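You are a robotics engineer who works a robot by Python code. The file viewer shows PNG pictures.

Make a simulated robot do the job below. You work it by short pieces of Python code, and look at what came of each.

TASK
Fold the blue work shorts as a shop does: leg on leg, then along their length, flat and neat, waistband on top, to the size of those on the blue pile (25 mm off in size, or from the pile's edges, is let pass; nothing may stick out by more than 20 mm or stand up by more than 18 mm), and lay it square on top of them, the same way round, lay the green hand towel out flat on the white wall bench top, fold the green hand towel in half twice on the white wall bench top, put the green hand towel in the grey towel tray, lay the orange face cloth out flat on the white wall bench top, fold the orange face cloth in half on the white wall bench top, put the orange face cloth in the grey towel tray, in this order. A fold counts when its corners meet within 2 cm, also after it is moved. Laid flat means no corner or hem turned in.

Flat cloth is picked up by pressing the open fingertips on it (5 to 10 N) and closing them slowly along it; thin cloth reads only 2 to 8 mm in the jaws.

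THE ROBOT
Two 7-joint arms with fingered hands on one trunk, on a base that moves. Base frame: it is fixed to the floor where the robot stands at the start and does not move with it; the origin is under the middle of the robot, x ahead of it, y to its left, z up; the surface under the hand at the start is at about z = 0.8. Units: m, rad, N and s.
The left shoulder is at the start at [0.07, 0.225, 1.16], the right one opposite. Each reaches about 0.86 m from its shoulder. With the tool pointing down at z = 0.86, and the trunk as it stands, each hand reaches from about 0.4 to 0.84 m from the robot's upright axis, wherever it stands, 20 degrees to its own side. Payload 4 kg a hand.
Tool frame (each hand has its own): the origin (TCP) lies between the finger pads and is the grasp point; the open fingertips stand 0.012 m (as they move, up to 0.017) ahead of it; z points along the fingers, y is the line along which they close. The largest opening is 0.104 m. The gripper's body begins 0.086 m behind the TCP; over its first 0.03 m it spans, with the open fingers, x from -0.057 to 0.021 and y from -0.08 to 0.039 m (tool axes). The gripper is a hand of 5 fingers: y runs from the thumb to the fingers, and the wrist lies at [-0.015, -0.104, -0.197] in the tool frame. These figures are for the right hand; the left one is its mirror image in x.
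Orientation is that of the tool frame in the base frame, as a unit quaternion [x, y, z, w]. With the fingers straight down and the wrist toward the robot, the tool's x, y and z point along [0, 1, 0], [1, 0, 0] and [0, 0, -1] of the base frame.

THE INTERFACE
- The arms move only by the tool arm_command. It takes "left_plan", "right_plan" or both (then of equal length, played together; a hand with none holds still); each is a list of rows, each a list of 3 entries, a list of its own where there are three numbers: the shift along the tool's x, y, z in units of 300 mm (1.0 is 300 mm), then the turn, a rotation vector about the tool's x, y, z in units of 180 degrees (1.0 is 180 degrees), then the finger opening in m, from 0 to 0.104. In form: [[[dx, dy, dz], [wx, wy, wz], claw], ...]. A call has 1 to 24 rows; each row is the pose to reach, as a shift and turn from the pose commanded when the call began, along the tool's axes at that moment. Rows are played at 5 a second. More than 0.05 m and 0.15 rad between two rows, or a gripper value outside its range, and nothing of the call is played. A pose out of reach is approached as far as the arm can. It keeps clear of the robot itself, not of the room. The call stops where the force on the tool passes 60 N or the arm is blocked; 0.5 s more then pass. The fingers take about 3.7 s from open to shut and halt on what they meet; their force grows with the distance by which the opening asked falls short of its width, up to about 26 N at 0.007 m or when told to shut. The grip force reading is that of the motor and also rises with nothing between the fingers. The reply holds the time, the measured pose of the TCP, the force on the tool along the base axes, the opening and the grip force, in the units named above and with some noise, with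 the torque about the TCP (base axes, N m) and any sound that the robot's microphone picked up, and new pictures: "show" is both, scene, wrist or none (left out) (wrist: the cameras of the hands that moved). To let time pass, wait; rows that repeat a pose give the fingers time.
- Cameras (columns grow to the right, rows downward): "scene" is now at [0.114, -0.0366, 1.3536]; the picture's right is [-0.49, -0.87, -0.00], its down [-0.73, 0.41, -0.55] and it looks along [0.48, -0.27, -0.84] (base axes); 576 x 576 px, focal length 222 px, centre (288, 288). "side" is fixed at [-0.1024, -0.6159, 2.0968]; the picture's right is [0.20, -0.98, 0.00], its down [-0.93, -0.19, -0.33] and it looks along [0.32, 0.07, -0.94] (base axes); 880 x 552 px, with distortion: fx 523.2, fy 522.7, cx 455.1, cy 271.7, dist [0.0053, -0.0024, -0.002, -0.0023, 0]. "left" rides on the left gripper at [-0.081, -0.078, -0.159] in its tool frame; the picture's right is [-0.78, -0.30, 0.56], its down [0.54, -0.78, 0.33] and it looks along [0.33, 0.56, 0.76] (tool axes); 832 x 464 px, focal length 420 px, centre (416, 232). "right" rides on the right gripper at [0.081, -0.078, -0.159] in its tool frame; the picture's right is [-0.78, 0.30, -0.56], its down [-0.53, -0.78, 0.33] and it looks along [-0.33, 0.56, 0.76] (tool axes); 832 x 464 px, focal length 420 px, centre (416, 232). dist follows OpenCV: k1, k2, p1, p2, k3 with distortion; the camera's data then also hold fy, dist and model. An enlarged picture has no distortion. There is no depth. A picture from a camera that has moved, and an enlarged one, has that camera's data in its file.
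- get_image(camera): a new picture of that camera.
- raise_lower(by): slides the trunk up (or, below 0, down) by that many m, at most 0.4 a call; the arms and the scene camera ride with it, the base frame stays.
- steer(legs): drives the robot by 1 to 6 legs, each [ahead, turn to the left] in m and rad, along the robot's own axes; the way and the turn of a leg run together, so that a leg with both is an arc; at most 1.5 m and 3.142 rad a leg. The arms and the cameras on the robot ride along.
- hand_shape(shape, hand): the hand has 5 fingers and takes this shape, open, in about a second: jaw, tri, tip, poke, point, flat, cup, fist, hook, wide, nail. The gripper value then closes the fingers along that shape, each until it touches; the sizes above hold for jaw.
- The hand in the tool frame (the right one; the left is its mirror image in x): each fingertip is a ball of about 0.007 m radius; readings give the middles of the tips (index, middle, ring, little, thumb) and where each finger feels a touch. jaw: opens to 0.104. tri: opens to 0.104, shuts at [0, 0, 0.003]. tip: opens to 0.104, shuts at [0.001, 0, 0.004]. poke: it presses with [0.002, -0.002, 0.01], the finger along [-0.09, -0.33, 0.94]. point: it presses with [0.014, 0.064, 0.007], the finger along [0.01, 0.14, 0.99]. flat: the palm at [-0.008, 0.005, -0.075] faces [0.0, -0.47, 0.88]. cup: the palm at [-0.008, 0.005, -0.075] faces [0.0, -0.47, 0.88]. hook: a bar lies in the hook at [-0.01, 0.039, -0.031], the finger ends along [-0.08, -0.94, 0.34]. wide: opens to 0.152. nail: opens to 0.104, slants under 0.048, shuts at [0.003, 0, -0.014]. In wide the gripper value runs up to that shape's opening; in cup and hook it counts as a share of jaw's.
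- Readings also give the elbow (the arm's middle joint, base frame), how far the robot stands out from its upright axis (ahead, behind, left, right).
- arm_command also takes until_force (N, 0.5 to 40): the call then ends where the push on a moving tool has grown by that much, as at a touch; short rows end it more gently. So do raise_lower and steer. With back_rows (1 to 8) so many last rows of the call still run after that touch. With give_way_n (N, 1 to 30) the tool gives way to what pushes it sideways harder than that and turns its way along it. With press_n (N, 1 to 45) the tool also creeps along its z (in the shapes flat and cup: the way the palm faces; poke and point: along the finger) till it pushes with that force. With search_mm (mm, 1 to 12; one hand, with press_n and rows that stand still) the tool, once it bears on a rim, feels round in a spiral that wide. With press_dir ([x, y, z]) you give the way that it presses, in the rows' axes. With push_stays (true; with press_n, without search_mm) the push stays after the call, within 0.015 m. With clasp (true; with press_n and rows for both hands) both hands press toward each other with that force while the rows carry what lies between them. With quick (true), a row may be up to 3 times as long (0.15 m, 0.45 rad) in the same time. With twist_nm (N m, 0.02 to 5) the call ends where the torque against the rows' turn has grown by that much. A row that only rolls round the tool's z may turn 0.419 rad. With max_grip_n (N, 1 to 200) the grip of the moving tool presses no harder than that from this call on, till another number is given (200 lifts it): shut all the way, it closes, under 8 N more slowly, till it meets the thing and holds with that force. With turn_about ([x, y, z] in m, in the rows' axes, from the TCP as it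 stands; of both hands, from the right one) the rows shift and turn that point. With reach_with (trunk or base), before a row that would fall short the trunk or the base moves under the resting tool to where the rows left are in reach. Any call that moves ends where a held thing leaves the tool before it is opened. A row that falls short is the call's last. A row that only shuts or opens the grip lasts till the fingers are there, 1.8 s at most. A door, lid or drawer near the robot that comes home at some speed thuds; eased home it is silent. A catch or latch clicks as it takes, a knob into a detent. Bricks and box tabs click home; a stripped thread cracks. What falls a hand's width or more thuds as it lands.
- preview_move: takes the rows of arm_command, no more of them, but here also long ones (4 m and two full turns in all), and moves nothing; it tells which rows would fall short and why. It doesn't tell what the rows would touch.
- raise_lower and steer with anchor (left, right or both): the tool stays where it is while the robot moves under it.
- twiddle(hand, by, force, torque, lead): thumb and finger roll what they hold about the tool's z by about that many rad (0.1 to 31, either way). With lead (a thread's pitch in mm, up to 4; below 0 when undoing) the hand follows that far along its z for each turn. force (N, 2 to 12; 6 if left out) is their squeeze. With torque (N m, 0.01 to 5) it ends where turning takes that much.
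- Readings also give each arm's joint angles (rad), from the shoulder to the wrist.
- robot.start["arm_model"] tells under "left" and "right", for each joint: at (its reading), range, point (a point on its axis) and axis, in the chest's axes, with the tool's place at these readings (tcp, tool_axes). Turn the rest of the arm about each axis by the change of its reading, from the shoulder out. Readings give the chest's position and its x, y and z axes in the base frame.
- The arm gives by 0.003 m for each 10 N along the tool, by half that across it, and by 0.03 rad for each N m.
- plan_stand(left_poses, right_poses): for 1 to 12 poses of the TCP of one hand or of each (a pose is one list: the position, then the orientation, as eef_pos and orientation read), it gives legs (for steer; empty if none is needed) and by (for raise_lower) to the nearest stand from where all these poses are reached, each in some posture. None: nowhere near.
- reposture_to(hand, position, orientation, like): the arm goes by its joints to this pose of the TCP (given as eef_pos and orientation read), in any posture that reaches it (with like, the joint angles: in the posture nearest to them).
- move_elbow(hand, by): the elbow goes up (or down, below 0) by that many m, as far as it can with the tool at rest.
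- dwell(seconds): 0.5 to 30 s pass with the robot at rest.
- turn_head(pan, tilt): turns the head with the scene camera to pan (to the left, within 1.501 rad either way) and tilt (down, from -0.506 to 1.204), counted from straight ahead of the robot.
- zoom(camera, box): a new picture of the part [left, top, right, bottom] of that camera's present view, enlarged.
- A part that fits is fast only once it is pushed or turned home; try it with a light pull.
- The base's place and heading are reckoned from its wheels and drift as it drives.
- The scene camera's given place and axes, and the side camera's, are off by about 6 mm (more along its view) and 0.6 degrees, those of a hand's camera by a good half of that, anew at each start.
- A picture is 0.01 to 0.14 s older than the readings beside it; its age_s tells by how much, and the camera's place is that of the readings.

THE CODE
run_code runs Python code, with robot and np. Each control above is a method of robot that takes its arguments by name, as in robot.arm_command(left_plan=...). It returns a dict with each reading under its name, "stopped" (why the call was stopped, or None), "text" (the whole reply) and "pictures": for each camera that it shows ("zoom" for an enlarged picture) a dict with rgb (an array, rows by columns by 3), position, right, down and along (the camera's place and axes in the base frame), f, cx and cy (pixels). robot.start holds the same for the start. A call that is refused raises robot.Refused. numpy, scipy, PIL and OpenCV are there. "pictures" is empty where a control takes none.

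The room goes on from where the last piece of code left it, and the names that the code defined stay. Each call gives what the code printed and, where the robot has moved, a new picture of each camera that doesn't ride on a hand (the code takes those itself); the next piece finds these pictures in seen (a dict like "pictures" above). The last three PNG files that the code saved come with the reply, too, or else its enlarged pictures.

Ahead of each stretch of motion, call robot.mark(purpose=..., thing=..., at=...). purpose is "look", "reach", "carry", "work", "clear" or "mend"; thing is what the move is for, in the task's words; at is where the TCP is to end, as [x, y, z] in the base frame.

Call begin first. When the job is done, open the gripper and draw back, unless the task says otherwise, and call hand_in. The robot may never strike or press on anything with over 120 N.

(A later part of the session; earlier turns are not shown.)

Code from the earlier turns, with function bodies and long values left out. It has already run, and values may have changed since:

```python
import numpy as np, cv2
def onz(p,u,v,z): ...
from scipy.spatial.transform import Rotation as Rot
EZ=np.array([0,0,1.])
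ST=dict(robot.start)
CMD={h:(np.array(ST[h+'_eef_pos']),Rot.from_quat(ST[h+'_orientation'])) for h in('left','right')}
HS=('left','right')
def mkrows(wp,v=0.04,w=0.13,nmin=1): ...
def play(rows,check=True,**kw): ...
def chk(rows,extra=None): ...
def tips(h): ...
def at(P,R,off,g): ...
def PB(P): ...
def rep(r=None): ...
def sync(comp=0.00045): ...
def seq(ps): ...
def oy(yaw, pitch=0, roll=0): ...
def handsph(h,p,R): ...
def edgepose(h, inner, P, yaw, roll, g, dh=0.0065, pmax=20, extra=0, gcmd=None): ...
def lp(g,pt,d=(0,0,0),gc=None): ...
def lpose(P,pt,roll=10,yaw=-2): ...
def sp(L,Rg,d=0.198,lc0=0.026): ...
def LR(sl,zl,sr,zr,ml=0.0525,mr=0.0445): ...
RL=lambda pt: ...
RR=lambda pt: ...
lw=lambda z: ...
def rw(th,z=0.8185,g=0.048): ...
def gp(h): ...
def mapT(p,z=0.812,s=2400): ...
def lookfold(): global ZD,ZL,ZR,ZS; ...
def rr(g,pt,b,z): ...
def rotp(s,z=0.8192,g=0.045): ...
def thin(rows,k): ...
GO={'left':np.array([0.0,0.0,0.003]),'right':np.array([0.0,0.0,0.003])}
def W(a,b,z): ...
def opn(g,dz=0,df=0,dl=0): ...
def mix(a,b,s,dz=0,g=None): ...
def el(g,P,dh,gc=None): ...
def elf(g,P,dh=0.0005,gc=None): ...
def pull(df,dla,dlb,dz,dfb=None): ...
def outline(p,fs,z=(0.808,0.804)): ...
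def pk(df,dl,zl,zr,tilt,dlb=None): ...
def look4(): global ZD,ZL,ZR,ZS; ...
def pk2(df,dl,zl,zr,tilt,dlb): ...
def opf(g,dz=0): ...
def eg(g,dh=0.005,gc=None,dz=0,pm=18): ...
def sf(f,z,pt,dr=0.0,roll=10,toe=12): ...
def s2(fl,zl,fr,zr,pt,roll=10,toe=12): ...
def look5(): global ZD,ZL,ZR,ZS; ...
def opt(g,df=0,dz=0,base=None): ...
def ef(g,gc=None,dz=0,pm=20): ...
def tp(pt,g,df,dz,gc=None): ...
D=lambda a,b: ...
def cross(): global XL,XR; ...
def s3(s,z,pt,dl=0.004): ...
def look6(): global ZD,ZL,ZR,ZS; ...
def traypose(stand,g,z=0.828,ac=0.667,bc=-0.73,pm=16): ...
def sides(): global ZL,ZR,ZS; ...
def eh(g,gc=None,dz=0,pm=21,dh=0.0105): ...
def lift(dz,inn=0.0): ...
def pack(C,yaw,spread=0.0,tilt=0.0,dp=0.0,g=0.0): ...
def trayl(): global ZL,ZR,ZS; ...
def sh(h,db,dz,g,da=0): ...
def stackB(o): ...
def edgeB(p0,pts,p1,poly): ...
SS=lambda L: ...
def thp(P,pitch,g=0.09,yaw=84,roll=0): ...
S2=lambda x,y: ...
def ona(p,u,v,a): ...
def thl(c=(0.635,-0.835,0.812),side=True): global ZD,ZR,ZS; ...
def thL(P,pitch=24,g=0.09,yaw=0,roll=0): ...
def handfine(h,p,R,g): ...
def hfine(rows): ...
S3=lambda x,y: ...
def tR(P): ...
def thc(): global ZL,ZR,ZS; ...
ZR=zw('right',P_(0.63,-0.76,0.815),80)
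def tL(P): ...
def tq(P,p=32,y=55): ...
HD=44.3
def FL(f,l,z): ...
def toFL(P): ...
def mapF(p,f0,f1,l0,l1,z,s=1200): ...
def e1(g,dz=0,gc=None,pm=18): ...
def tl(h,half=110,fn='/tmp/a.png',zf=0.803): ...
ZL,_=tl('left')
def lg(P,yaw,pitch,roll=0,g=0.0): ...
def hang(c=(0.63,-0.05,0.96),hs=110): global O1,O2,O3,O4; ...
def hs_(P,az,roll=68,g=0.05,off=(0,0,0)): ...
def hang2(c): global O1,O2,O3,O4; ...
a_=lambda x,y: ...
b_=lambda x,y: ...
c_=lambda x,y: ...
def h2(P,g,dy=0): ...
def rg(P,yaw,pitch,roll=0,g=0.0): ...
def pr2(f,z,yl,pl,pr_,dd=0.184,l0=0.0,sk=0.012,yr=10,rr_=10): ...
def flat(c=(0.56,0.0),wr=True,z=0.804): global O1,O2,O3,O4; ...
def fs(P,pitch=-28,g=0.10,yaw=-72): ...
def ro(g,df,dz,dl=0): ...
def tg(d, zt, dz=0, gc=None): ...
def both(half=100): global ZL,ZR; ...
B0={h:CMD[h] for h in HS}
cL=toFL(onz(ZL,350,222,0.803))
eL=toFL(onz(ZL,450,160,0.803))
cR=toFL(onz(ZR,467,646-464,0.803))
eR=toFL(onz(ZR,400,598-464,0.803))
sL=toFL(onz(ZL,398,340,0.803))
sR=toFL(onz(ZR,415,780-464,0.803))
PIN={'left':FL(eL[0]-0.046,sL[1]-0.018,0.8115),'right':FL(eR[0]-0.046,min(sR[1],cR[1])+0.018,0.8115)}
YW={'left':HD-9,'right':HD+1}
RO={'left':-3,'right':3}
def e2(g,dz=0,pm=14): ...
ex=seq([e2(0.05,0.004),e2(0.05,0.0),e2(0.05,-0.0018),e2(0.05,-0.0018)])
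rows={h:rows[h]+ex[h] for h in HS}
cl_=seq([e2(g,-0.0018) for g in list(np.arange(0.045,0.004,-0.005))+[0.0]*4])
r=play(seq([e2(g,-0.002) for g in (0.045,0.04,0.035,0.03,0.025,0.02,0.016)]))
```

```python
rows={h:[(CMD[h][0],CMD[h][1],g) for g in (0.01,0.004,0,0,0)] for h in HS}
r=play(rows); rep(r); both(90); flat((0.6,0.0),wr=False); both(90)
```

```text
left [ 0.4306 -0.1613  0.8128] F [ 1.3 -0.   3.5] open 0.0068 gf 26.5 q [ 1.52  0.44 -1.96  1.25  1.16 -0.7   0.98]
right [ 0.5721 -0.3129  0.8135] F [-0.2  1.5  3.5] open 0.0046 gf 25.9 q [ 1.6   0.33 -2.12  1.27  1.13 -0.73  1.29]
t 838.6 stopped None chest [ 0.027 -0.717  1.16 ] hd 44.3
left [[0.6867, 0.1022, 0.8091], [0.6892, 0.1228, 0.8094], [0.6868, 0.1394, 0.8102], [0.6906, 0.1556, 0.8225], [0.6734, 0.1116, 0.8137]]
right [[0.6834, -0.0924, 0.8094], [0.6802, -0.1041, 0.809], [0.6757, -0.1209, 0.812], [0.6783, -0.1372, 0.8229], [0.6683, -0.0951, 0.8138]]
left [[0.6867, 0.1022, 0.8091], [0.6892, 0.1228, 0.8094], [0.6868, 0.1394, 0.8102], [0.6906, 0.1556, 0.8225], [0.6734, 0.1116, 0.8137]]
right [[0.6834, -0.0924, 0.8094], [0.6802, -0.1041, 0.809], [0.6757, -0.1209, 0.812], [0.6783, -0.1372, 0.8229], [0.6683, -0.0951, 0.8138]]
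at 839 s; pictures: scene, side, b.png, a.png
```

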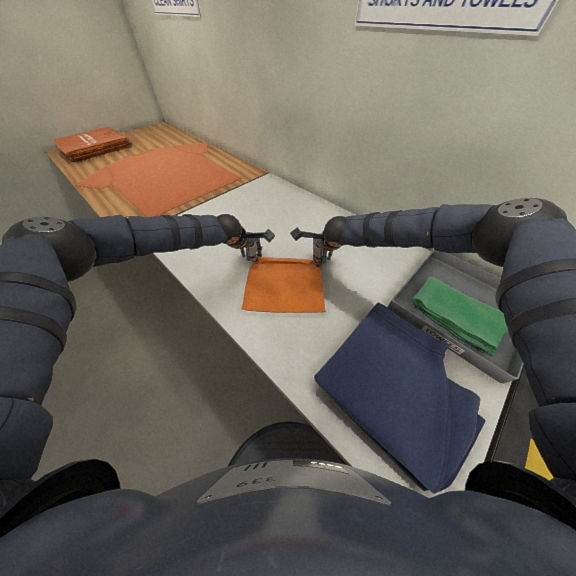

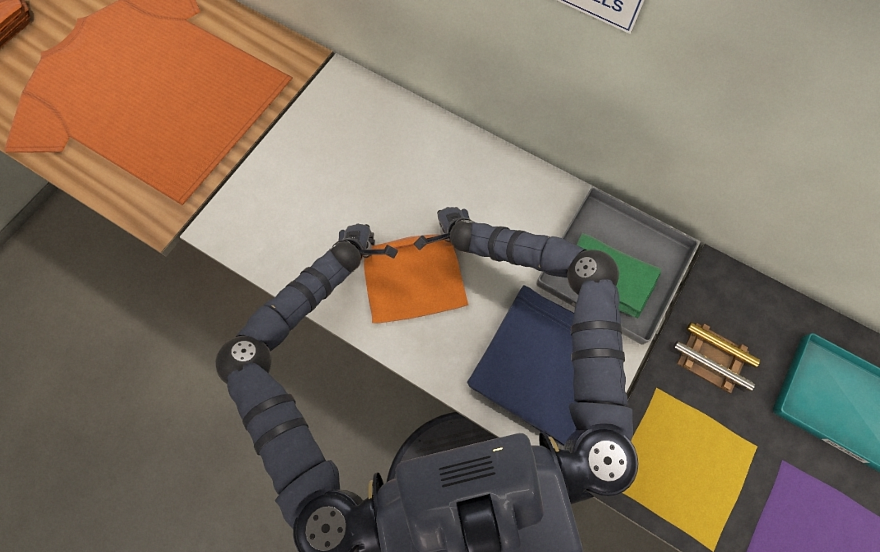

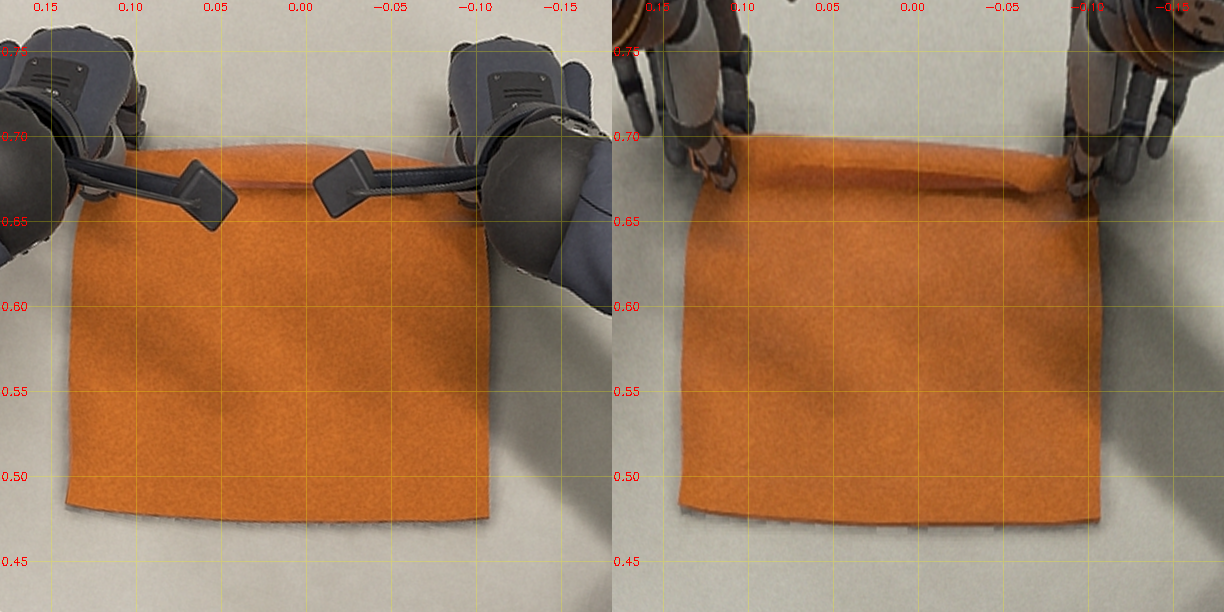

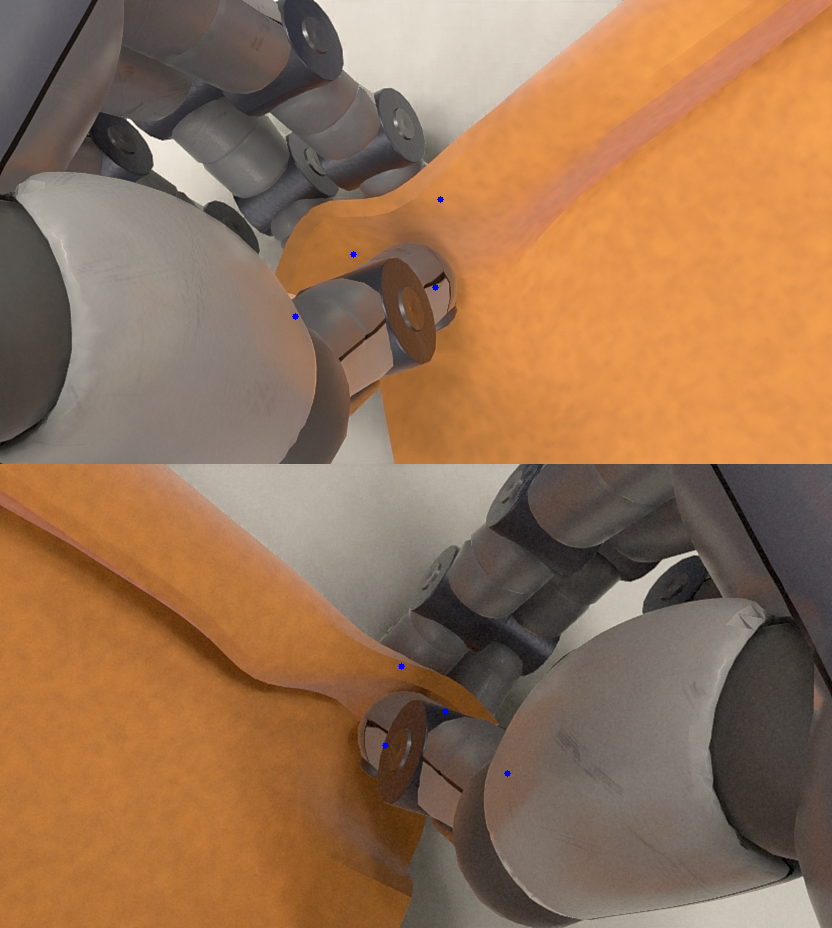

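```python
sync()
for h in HS:
    t=tips(h); GO[h]=Rot.from_quat(ST[h+'_orientation']).inv().apply((t[0]+t[1]+2*t[4])/4-np.array(ST[h+'_eef_pos']))
print({h:toFL(gp(h)).round(4) for h in HS})
def fo(f,z,pt,s,sk=0.003,dl=0.0,g=0.0,dzl=0.0):
    lL=0.112+0.008*s+dl; lR=-0.0967+0.0047*s+dl
    return {'left':at(FL(f+sk,lL,z+dzl),oy(HD-9+2*s,pt,-3),GO['left'],g),'right':at(FL(f-sk,lR,z-dzl),oy(HD+1+2*s,pt,3),GO['right'],g)}
ps=[fo(0.675,0.828,-7,0.0),fo(0.660,0.848,-6,0.15),fo(0.633,0.860,3,0.35),fo(0.600,0.8615,14,0.55),fo(0.582,0.859,20,0.68)]
rows=mkrows(seq(ps),v=0.012); print(len(rows['left']),chk(rows),hfine(rows).min())
robot.mark(purpose='work',thing='orange face cloth',at=list(map(float,FL(0.527,-0.092,0.826))))
r=play(rows); rep(r); flat((0.57,0.01))
```

```text
{'left': array([0.6807, 0.112 , 0.8115]), 'right': array([ 0.675 , -0.0967,  0.8115])}
11 every row is in reach 0.015
left [ 0.3582 -0.224   0.8567] F [-0.3  1.2  0.1] open 0.0011 gf 26.2 q [ 1.48  0.76 -1.96  1.98  0.2  -0.98  1.73]
right [ 0.5009 -0.3781  0.8574] F [-0.4  0.4  1.5] open 0.0027 gf 26.3 q [ 1.64  0.55 -2.16  1.97  0.26 -1.13  1.99]
t 841.4 stopped None chest [ 0.028 -0.716  1.158] hd 44.3
at 842 s; pictures: scene, side, a.png, b.png, c.png
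```

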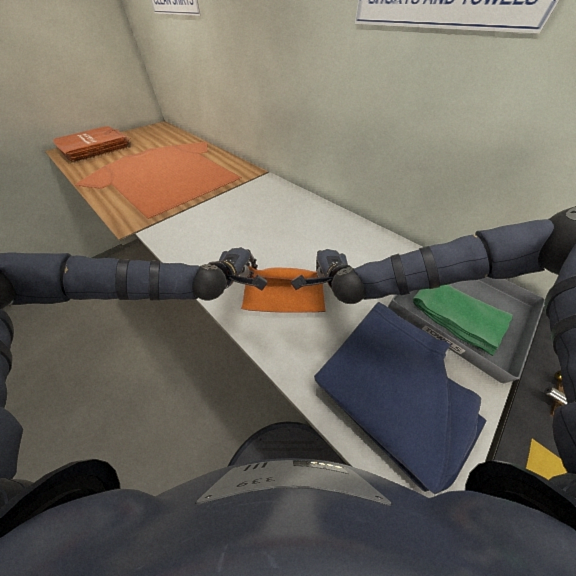

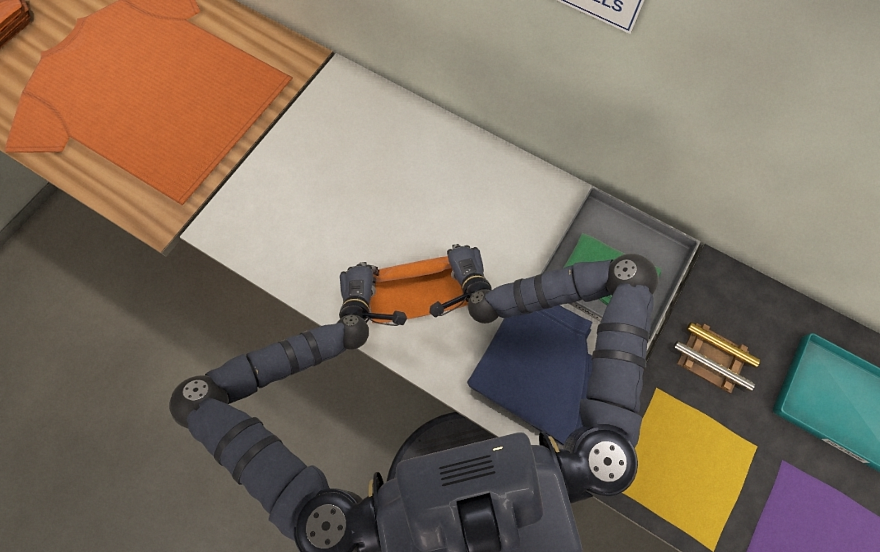

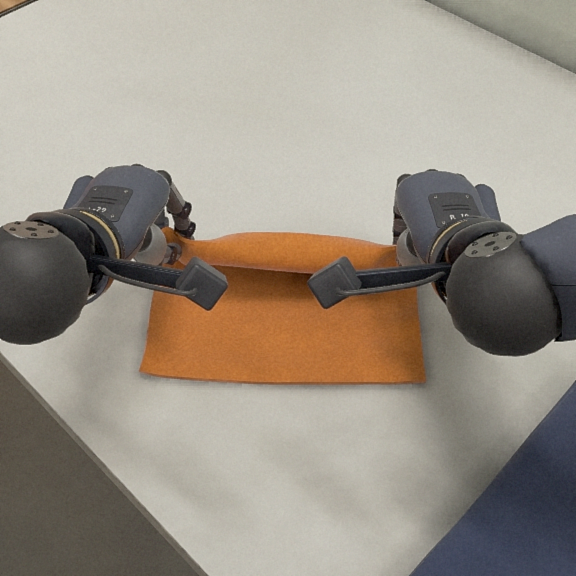

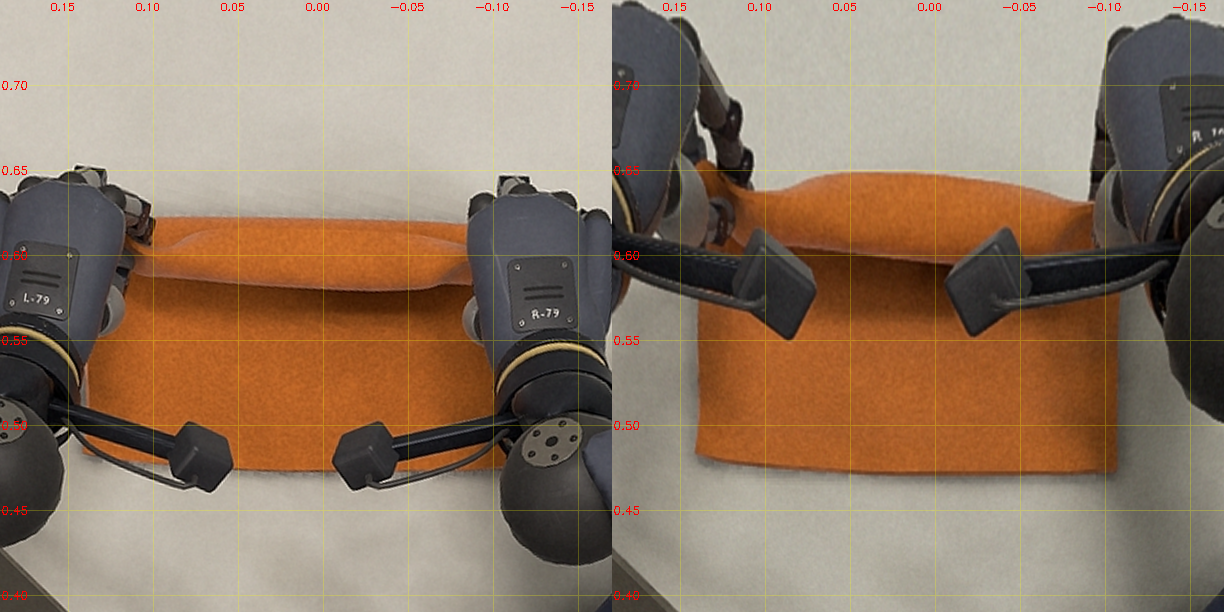

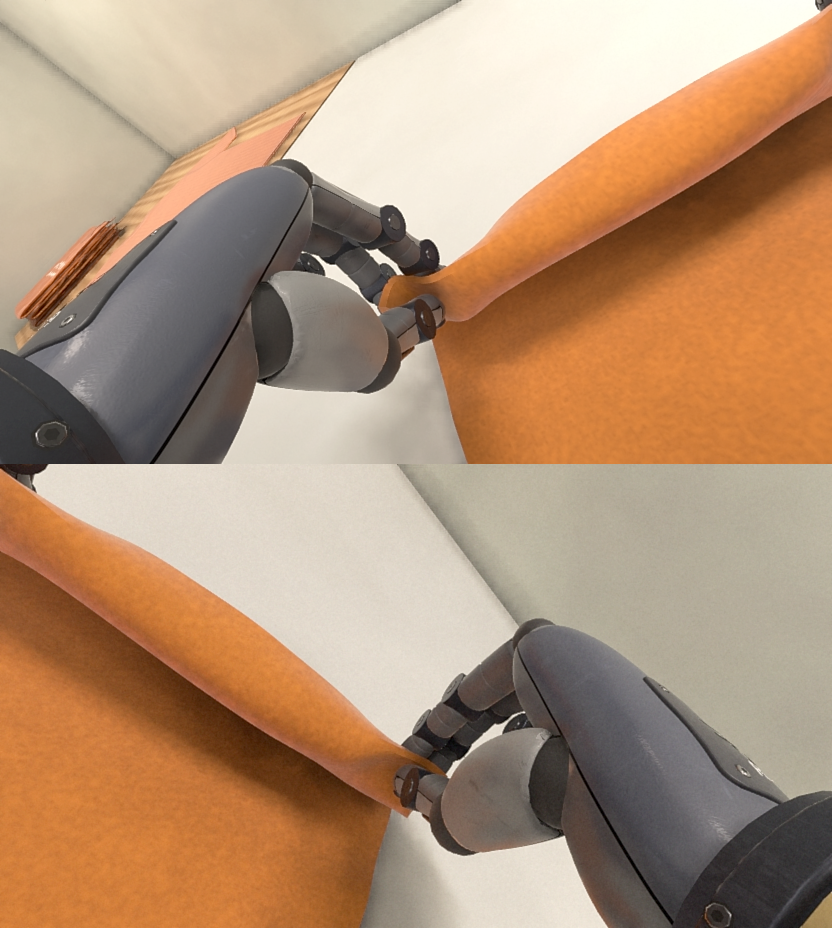

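```python
ps=[fo(0.584,0.878,20,0.7),fo(0.582,0.891,21,0.72)]
rows=mkrows(seq(ps),v=0.009); r=play(rows); rep(r); flat((0.57,0.01))
```

```text
left [ 0.3577 -0.2247  0.8896] F [-1.2 -0.6 -1. ] open 0.0011 gf 25.6 q [ 1.54  0.77 -1.95  2.03  0.25 -1.01  1.7 ]
right [ 0.5011 -0.3782  0.8906] F [-1.   0.  -0.7] open 0.0027 gf 26.5 q [ 1.7   0.56 -2.14  2.02  0.31 -1.14  1.96]
t 842.8 stopped None chest [ 0.027 -0.717  1.159] hd 44.3
at 843 s; pictures: scene, side, a.png, b.png, c.png
```

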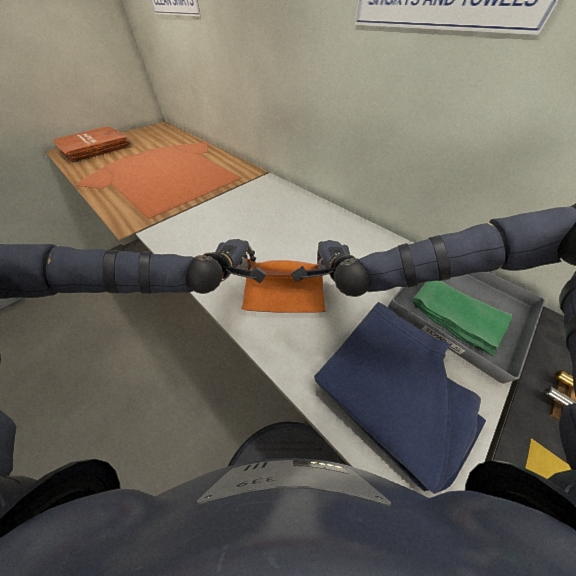

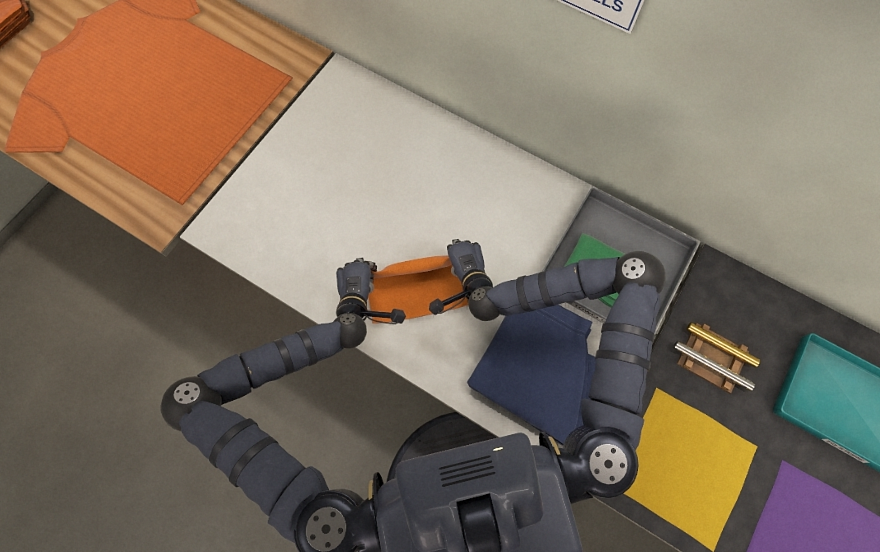

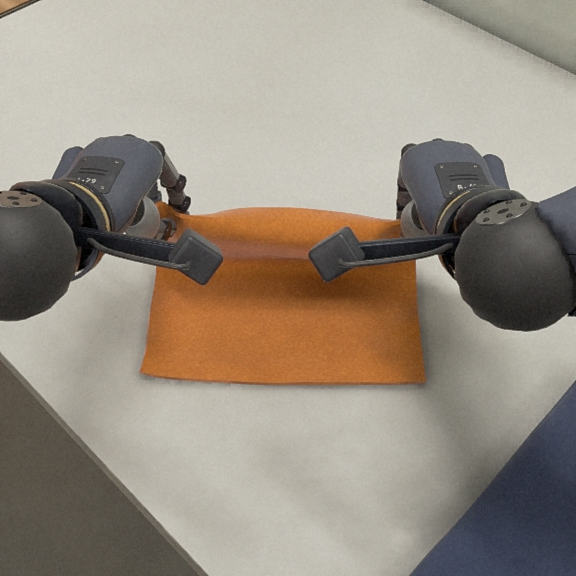

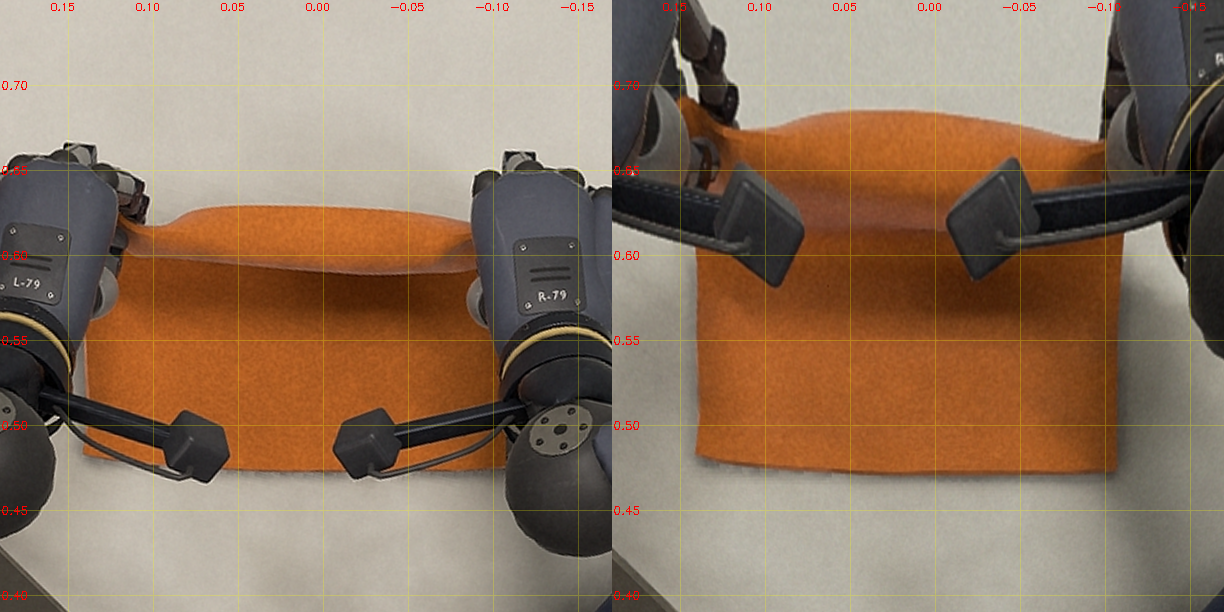

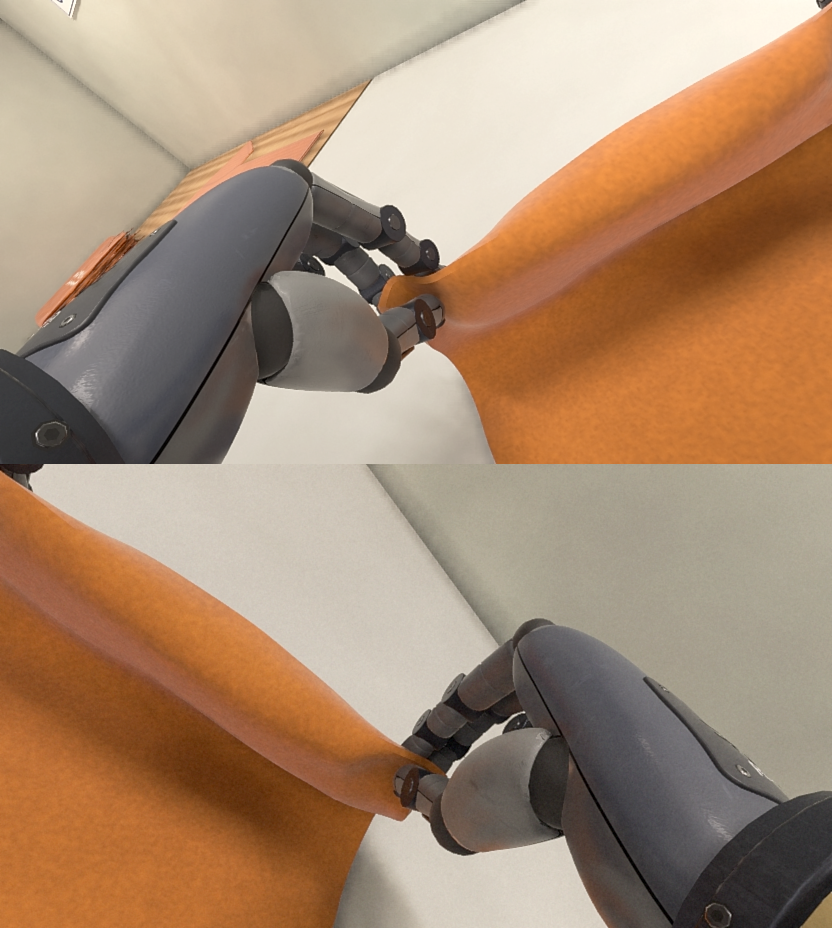

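```python
ps=[fo(0.597,0.876,19,0.65),fo(0.603,0.862,19,0.6),fo(0.585,0.858,24,0.7),fo(0.555,0.848,30,0.88)]
rows=mkrows(seq(ps),v=0.011); print(len(rows['left']),chk(rows),hfine(rows).min()); r=play(rows); rep(r); flat((0.56,0.01))
```

```text
8 every row is in reach 0.03
left [ 0.3381 -0.2428  0.8452] F [-0.7  2.1  0.5] open 0.0011 gf 26.2 q [ 1.32  0.79 -1.97  2.07 -0.19 -1.12  1.89]
right [ 0.4812 -0.3965  0.8466] F [ 0.   0.  -0.4] open 0.0023 gf 26.0 q [ 1.5   0.56 -2.18  2.05 -0.06 -1.34  2.09]
t 844.9 stopped None chest [ 0.028 -0.717  1.16 ] hd 44.3
at 845 s; pictures: scene, side, a.png, b.png, c.png
```

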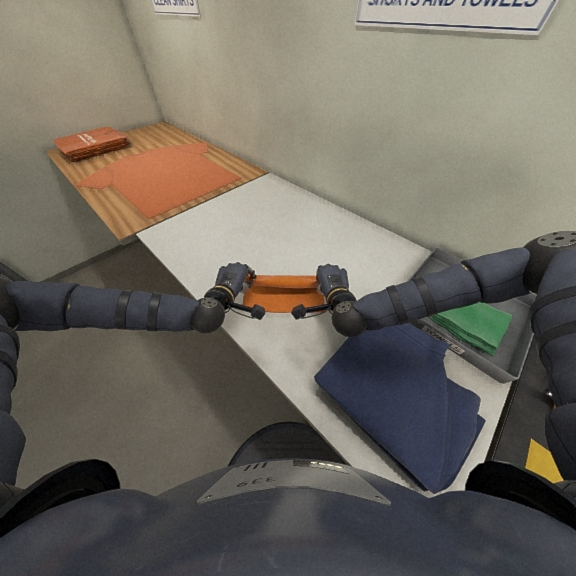

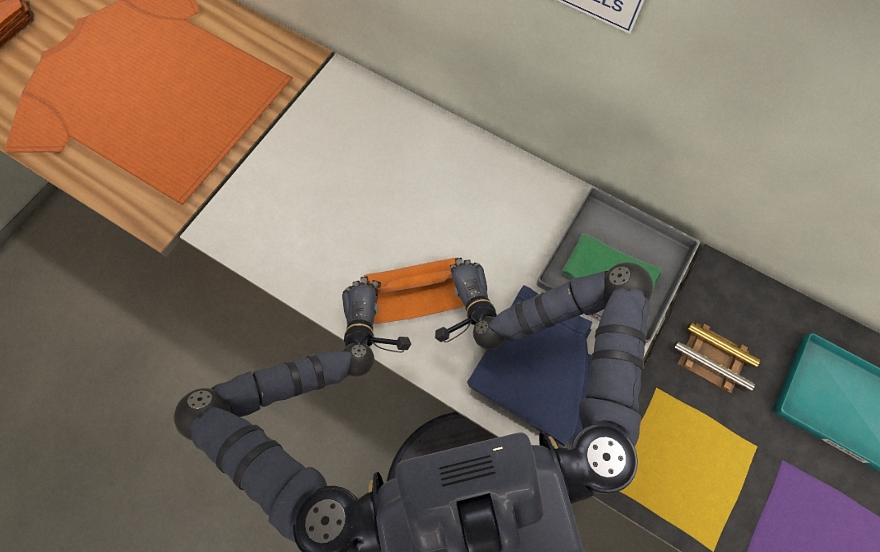

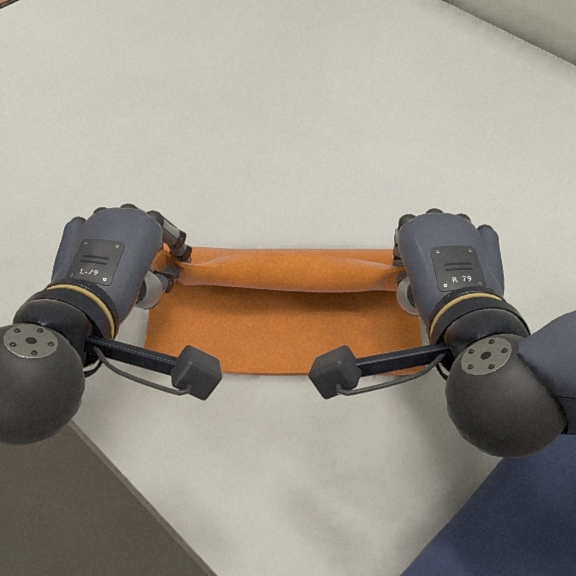

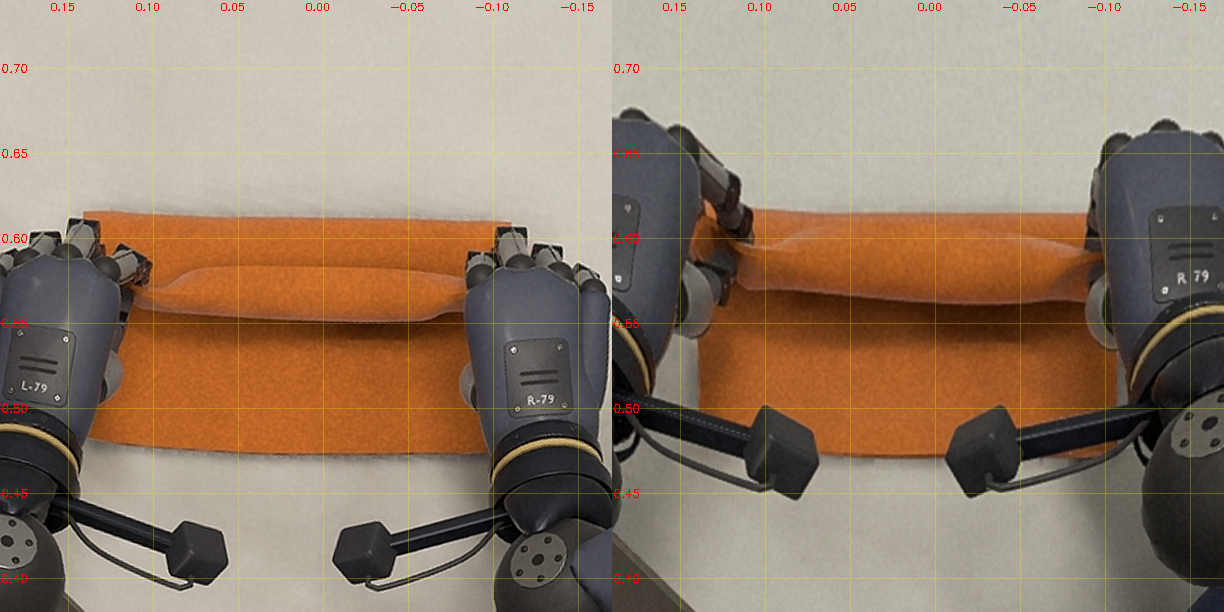

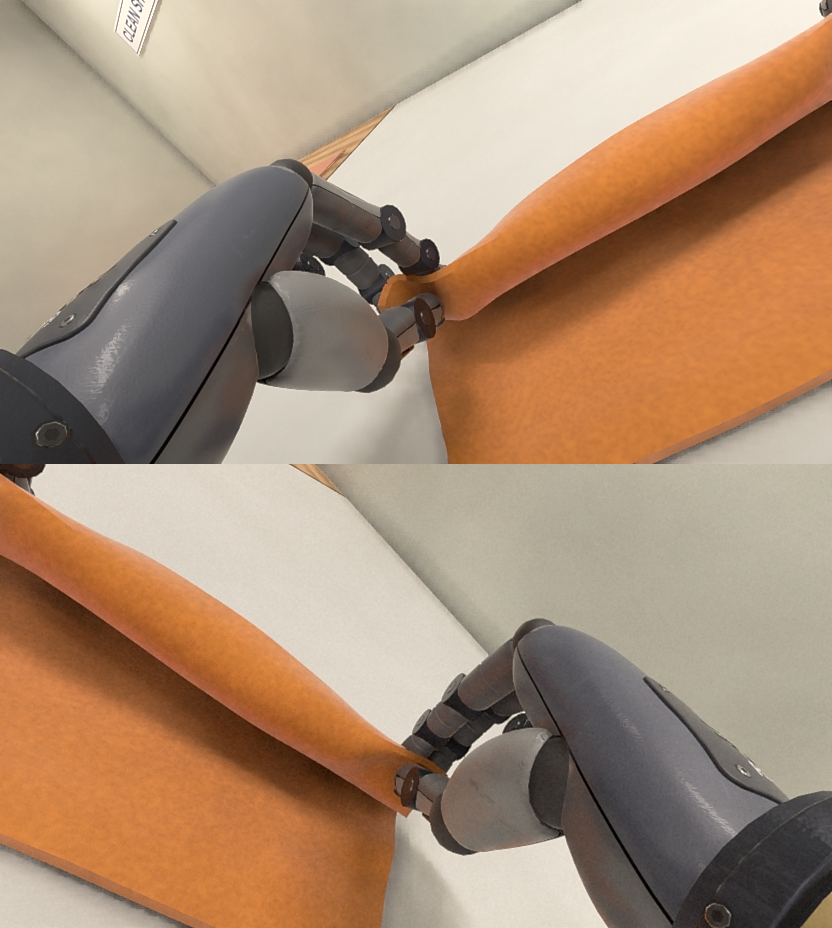

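```python
ps=[fo(0.540,0.847,33,0.95),fo(0.527,0.844,35,1.0)]
rows=mkrows(seq(ps),v=0.008); print(len(rows['left']),chk(rows),hfine(rows).min()); r=play(rows); rep(r); flat((0.55,0.01))
A,ra=handfine('right',*CMD['right'],0); print((A[:,2]-ra)[-5:].round(3),[PB(x).round(3).tolist() for x in A[-5:]])
```

```text
4 every row is in reach 0.035
left [ 0.3177 -0.2615  0.841 ] F [-0.2  1.2  1.4] open 0.0011 gf 26.0 q [ 1.25  0.81 -2.    2.14 -0.38 -1.24  1.94]
right [ 0.4604 -0.4159  0.8421] F [-0.7  0.2  0.4] open 0.0023 gf 25.8 q [ 1.39  0.58 -2.16  2.12 -0.24 -1.48  2.08]
t 846.3 stopped None chest [ 0.028 -0.717  1.158] hd 44.3
[0.897 0.911 0.889 0.908 0.923] [[0.345, -0.578, 0.944], [0.311, -0.618, 0.961], [0.388, -0.528, 0.927], [0.292, -0.489, 0.936], [0.314, -0.529, 0.938]]
at 846 s; pictures: scene, side, a.png, b.png, c.png
```

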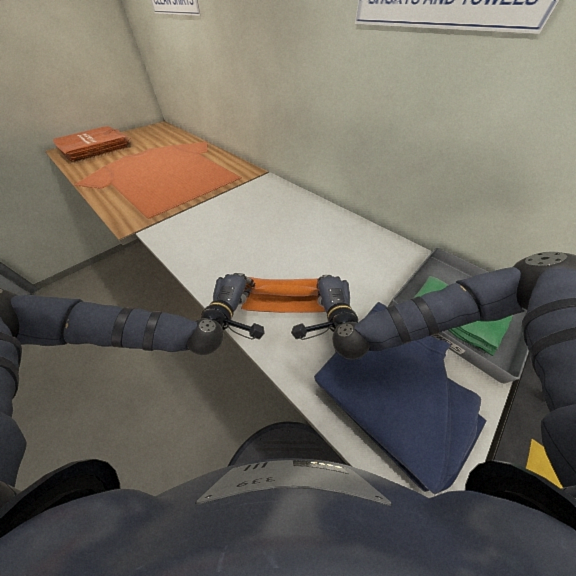

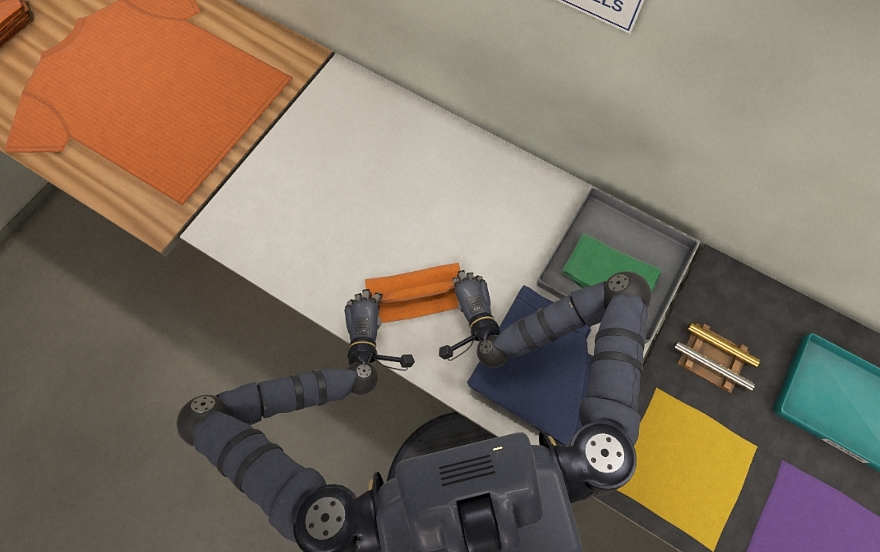

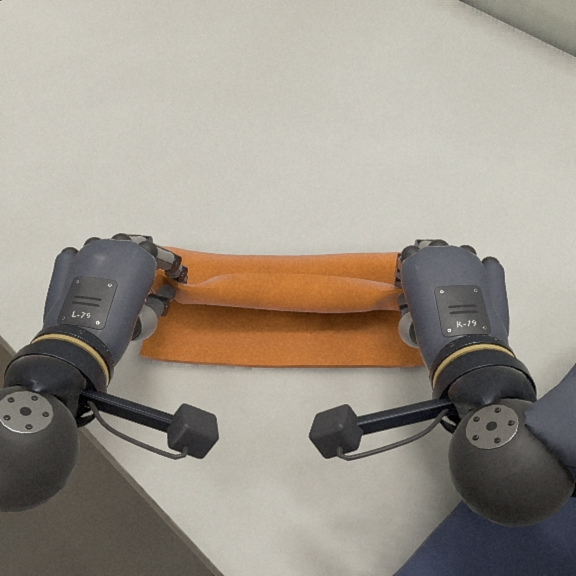

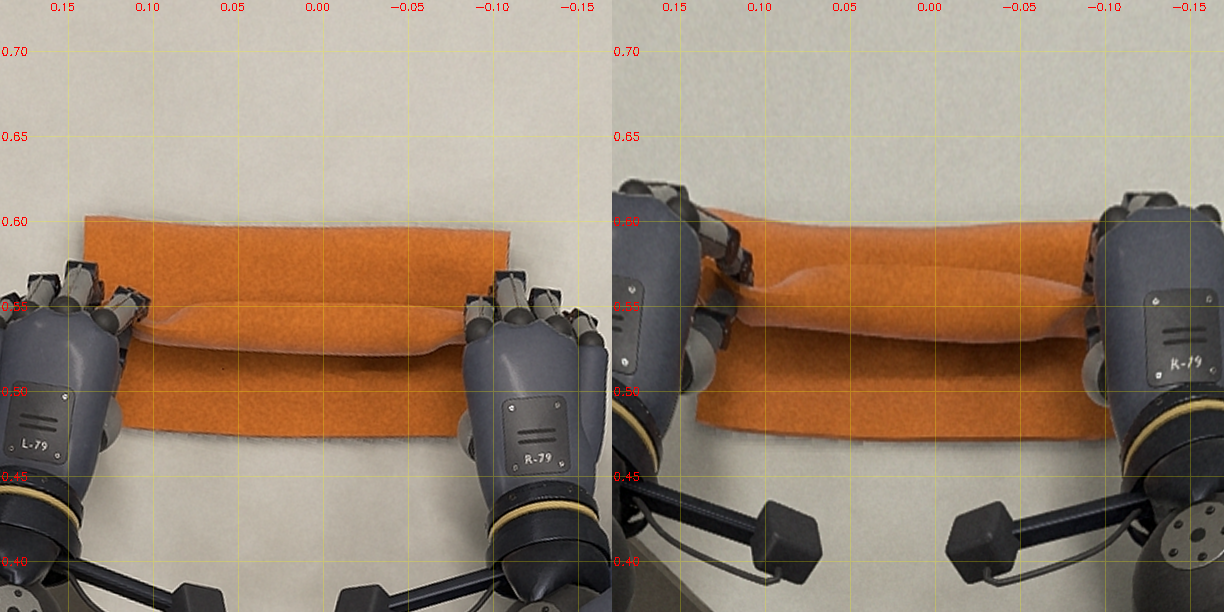

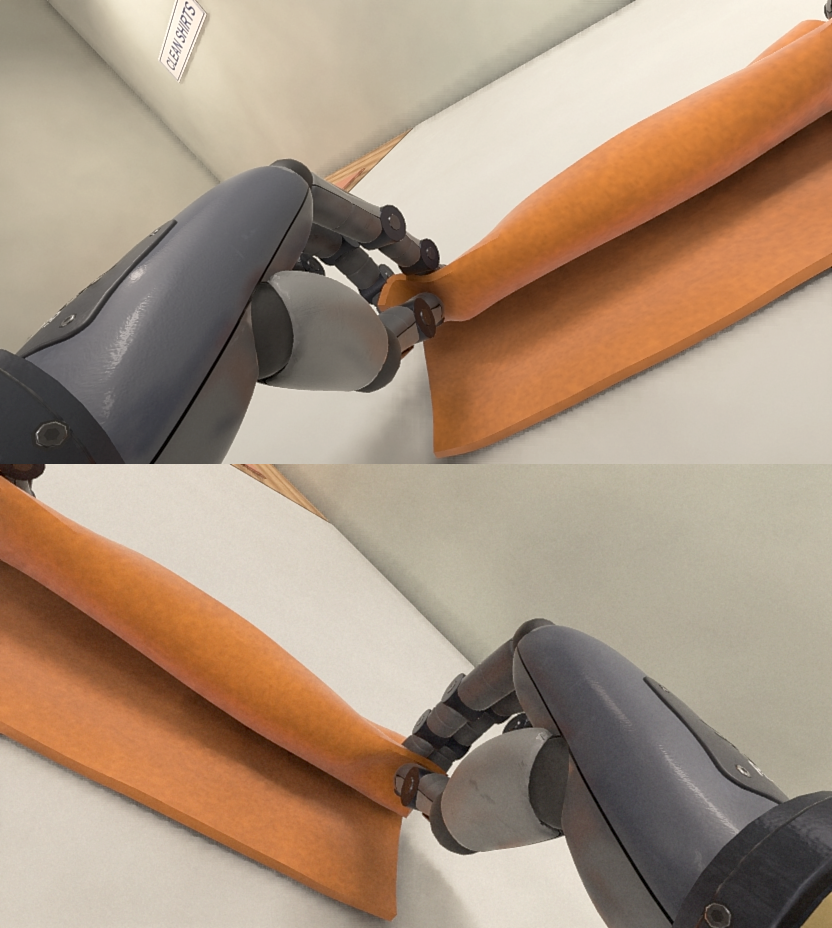

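```python
flat((0.54,0.015))
```

```text
at 846 s; pictures: a.png, b.png, c.png
```

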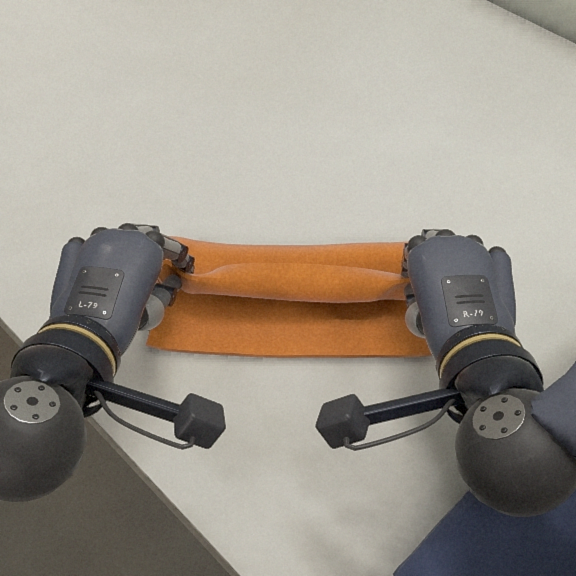

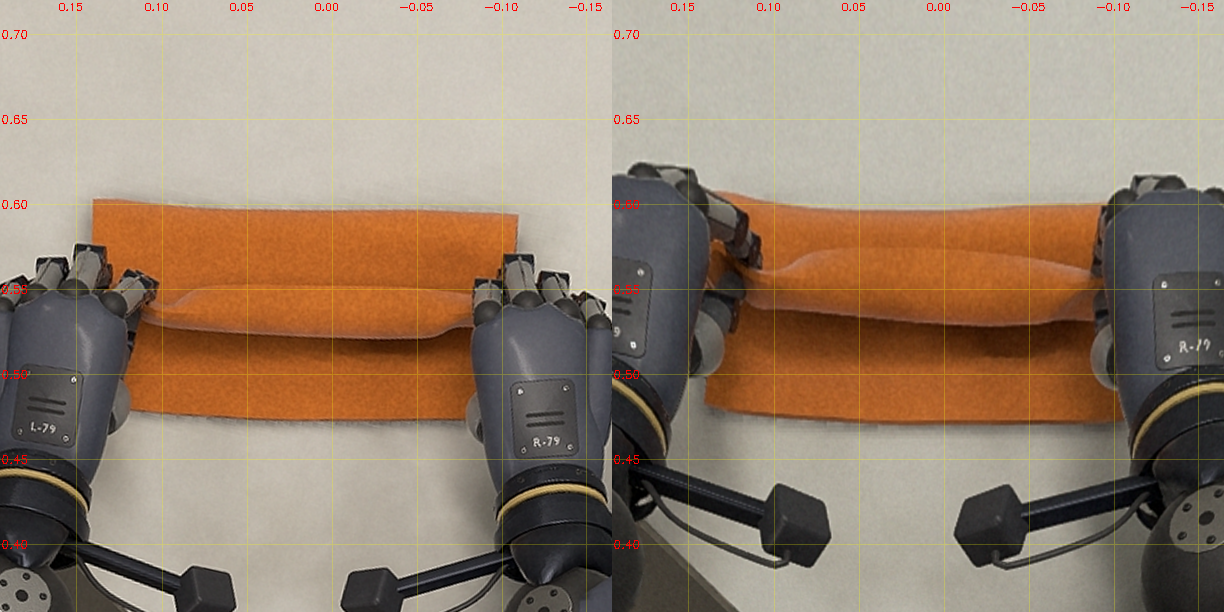

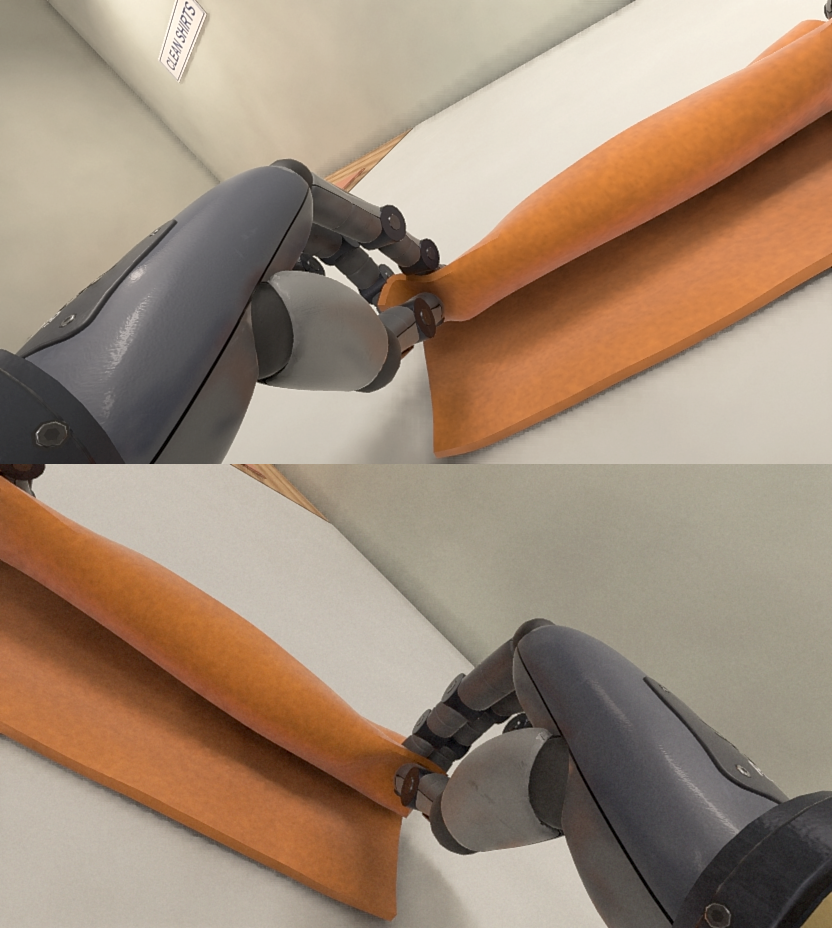

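```python
rep()
for h in HS: print(h,[toFL(t).round(4) for t in tips(h)])
w=fo(0.522,0.828,35,1.0)
for nm,ww in (('now',{h:(CMD[h][0],CMD[h][1],0) for h in HS}),('low',w)):
    B,rb=handsph('right',*ww['right'][:2])
    print(nm,[(PB(b).round(3).tolist(),r) for b,r in zip(B,rb)])
```

```text
left [ 0.3177 -0.2615  0.841 ] F [-0.2  1.2  1.4] open 0.0011 gf 26.0 q [ 1.25  0.81 -2.    2.14 -0.38 -1.24  1.94]
right [ 0.4604 -0.4159  0.8421] F [-0.7  0.2  0.4] open 0.0023 gf 25.8 q [ 1.39  0.58 -2.16  2.12 -0.24 -1.48  2.08]
t 846.3 stopped None chest [ 0.028 -0.717  1.158] hd 44.3
left [array([0.537 , 0.1051, 0.8442]), array([0.5331, 0.1301, 0.8418]), array([0.5325, 0.147 , 0.8416]), array([0.5292, 0.1628, 0.853 ]), array([0.5244, 0.1146, 0.842 ])]
right [array([ 0.5322, -0.0877,  0.8447]), array([ 0.5309, -0.099 ,  0.8441]), array([ 0.5253, -0.1156,  0.8424]), array([ 0.5209, -0.1331,  0.8533]), array([ 0.5178, -0.0905,  0.8395])]
now [([0.345, -0.578, 0.944], np.float64(0.047)), ([0.311, -0.618, 0.961], np.float64(0.05)), ([0.388, -0.528, 0.927], np.float64(0.038)), ([0.428, -0.482, 0.909], np.float64(0.045)), ([0.464, -0.438, 0.881], np.float64(0.04)), ([0.292, -0.489, 0.936], np.float64(0.028)), ([0.314, -0.529, 0.938], np.float64(0.015))]
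low [([0.341, -0.581, 0.928], np.float64(0.047)), ([0.308, -0.621, 0.945], np.float64(0.05)), ([0.385, -0.532, 0.911], np.float64(0.038)), ([0.424, -0.485, 0.893], np.float64(0.045)), ([0.46, -0.442, 0.865], np.float64(0.04)), ([0.288, -0.493, 0.92], np.float64(0.028)), ([0.311, -0.532, 0.922], np.float64(0.015))]
at 846 s; pictures: none, as the robot has not moved
```

```python
w=fo(0.522,0.829,35,1.0)
robot.mark(purpose='work',thing='orange face cloth',at=w['right'][0].tolist())
rows=mkrows({h:[w[h]] for h in HS},v=0.006,nmin=3)
ex=seq([opt(g,0,0,w) for g in (0.008,0.014,0.020,0.026,0.032,0.038,0.044,0.05,0.05)])
rows={h:rows[h]+ex[h] for h in HS}
print(hfine(rows))
r=play(rows); rep(r)
flat((0.54,0.015))
```

```text
[0.036 0.036 0.036 0.036 0.036 0.035 0.035 0.034 0.034 0.033 0.033 0.033]
left [ 0.3289 -0.2533  0.84  ] F [-1.2  0.7  0.1] open 0.0486 gf 0.1 q [ 1.25  0.79 -1.99  2.09 -0.36 -1.2   1.95]
right [ 0.4697 -0.405   0.8402] F [-2.9 -1.7 -0.5] open 0.0483 gf 0.1 q [ 1.39  0.57 -2.15  2.07 -0.23 -1.44  2.09]
t 849.7 stopped None chest [ 0.028 -0.717  1.16 ] hd 44.3
at 850 s; pictures: scene, side, a.png, b.png, c.png
```

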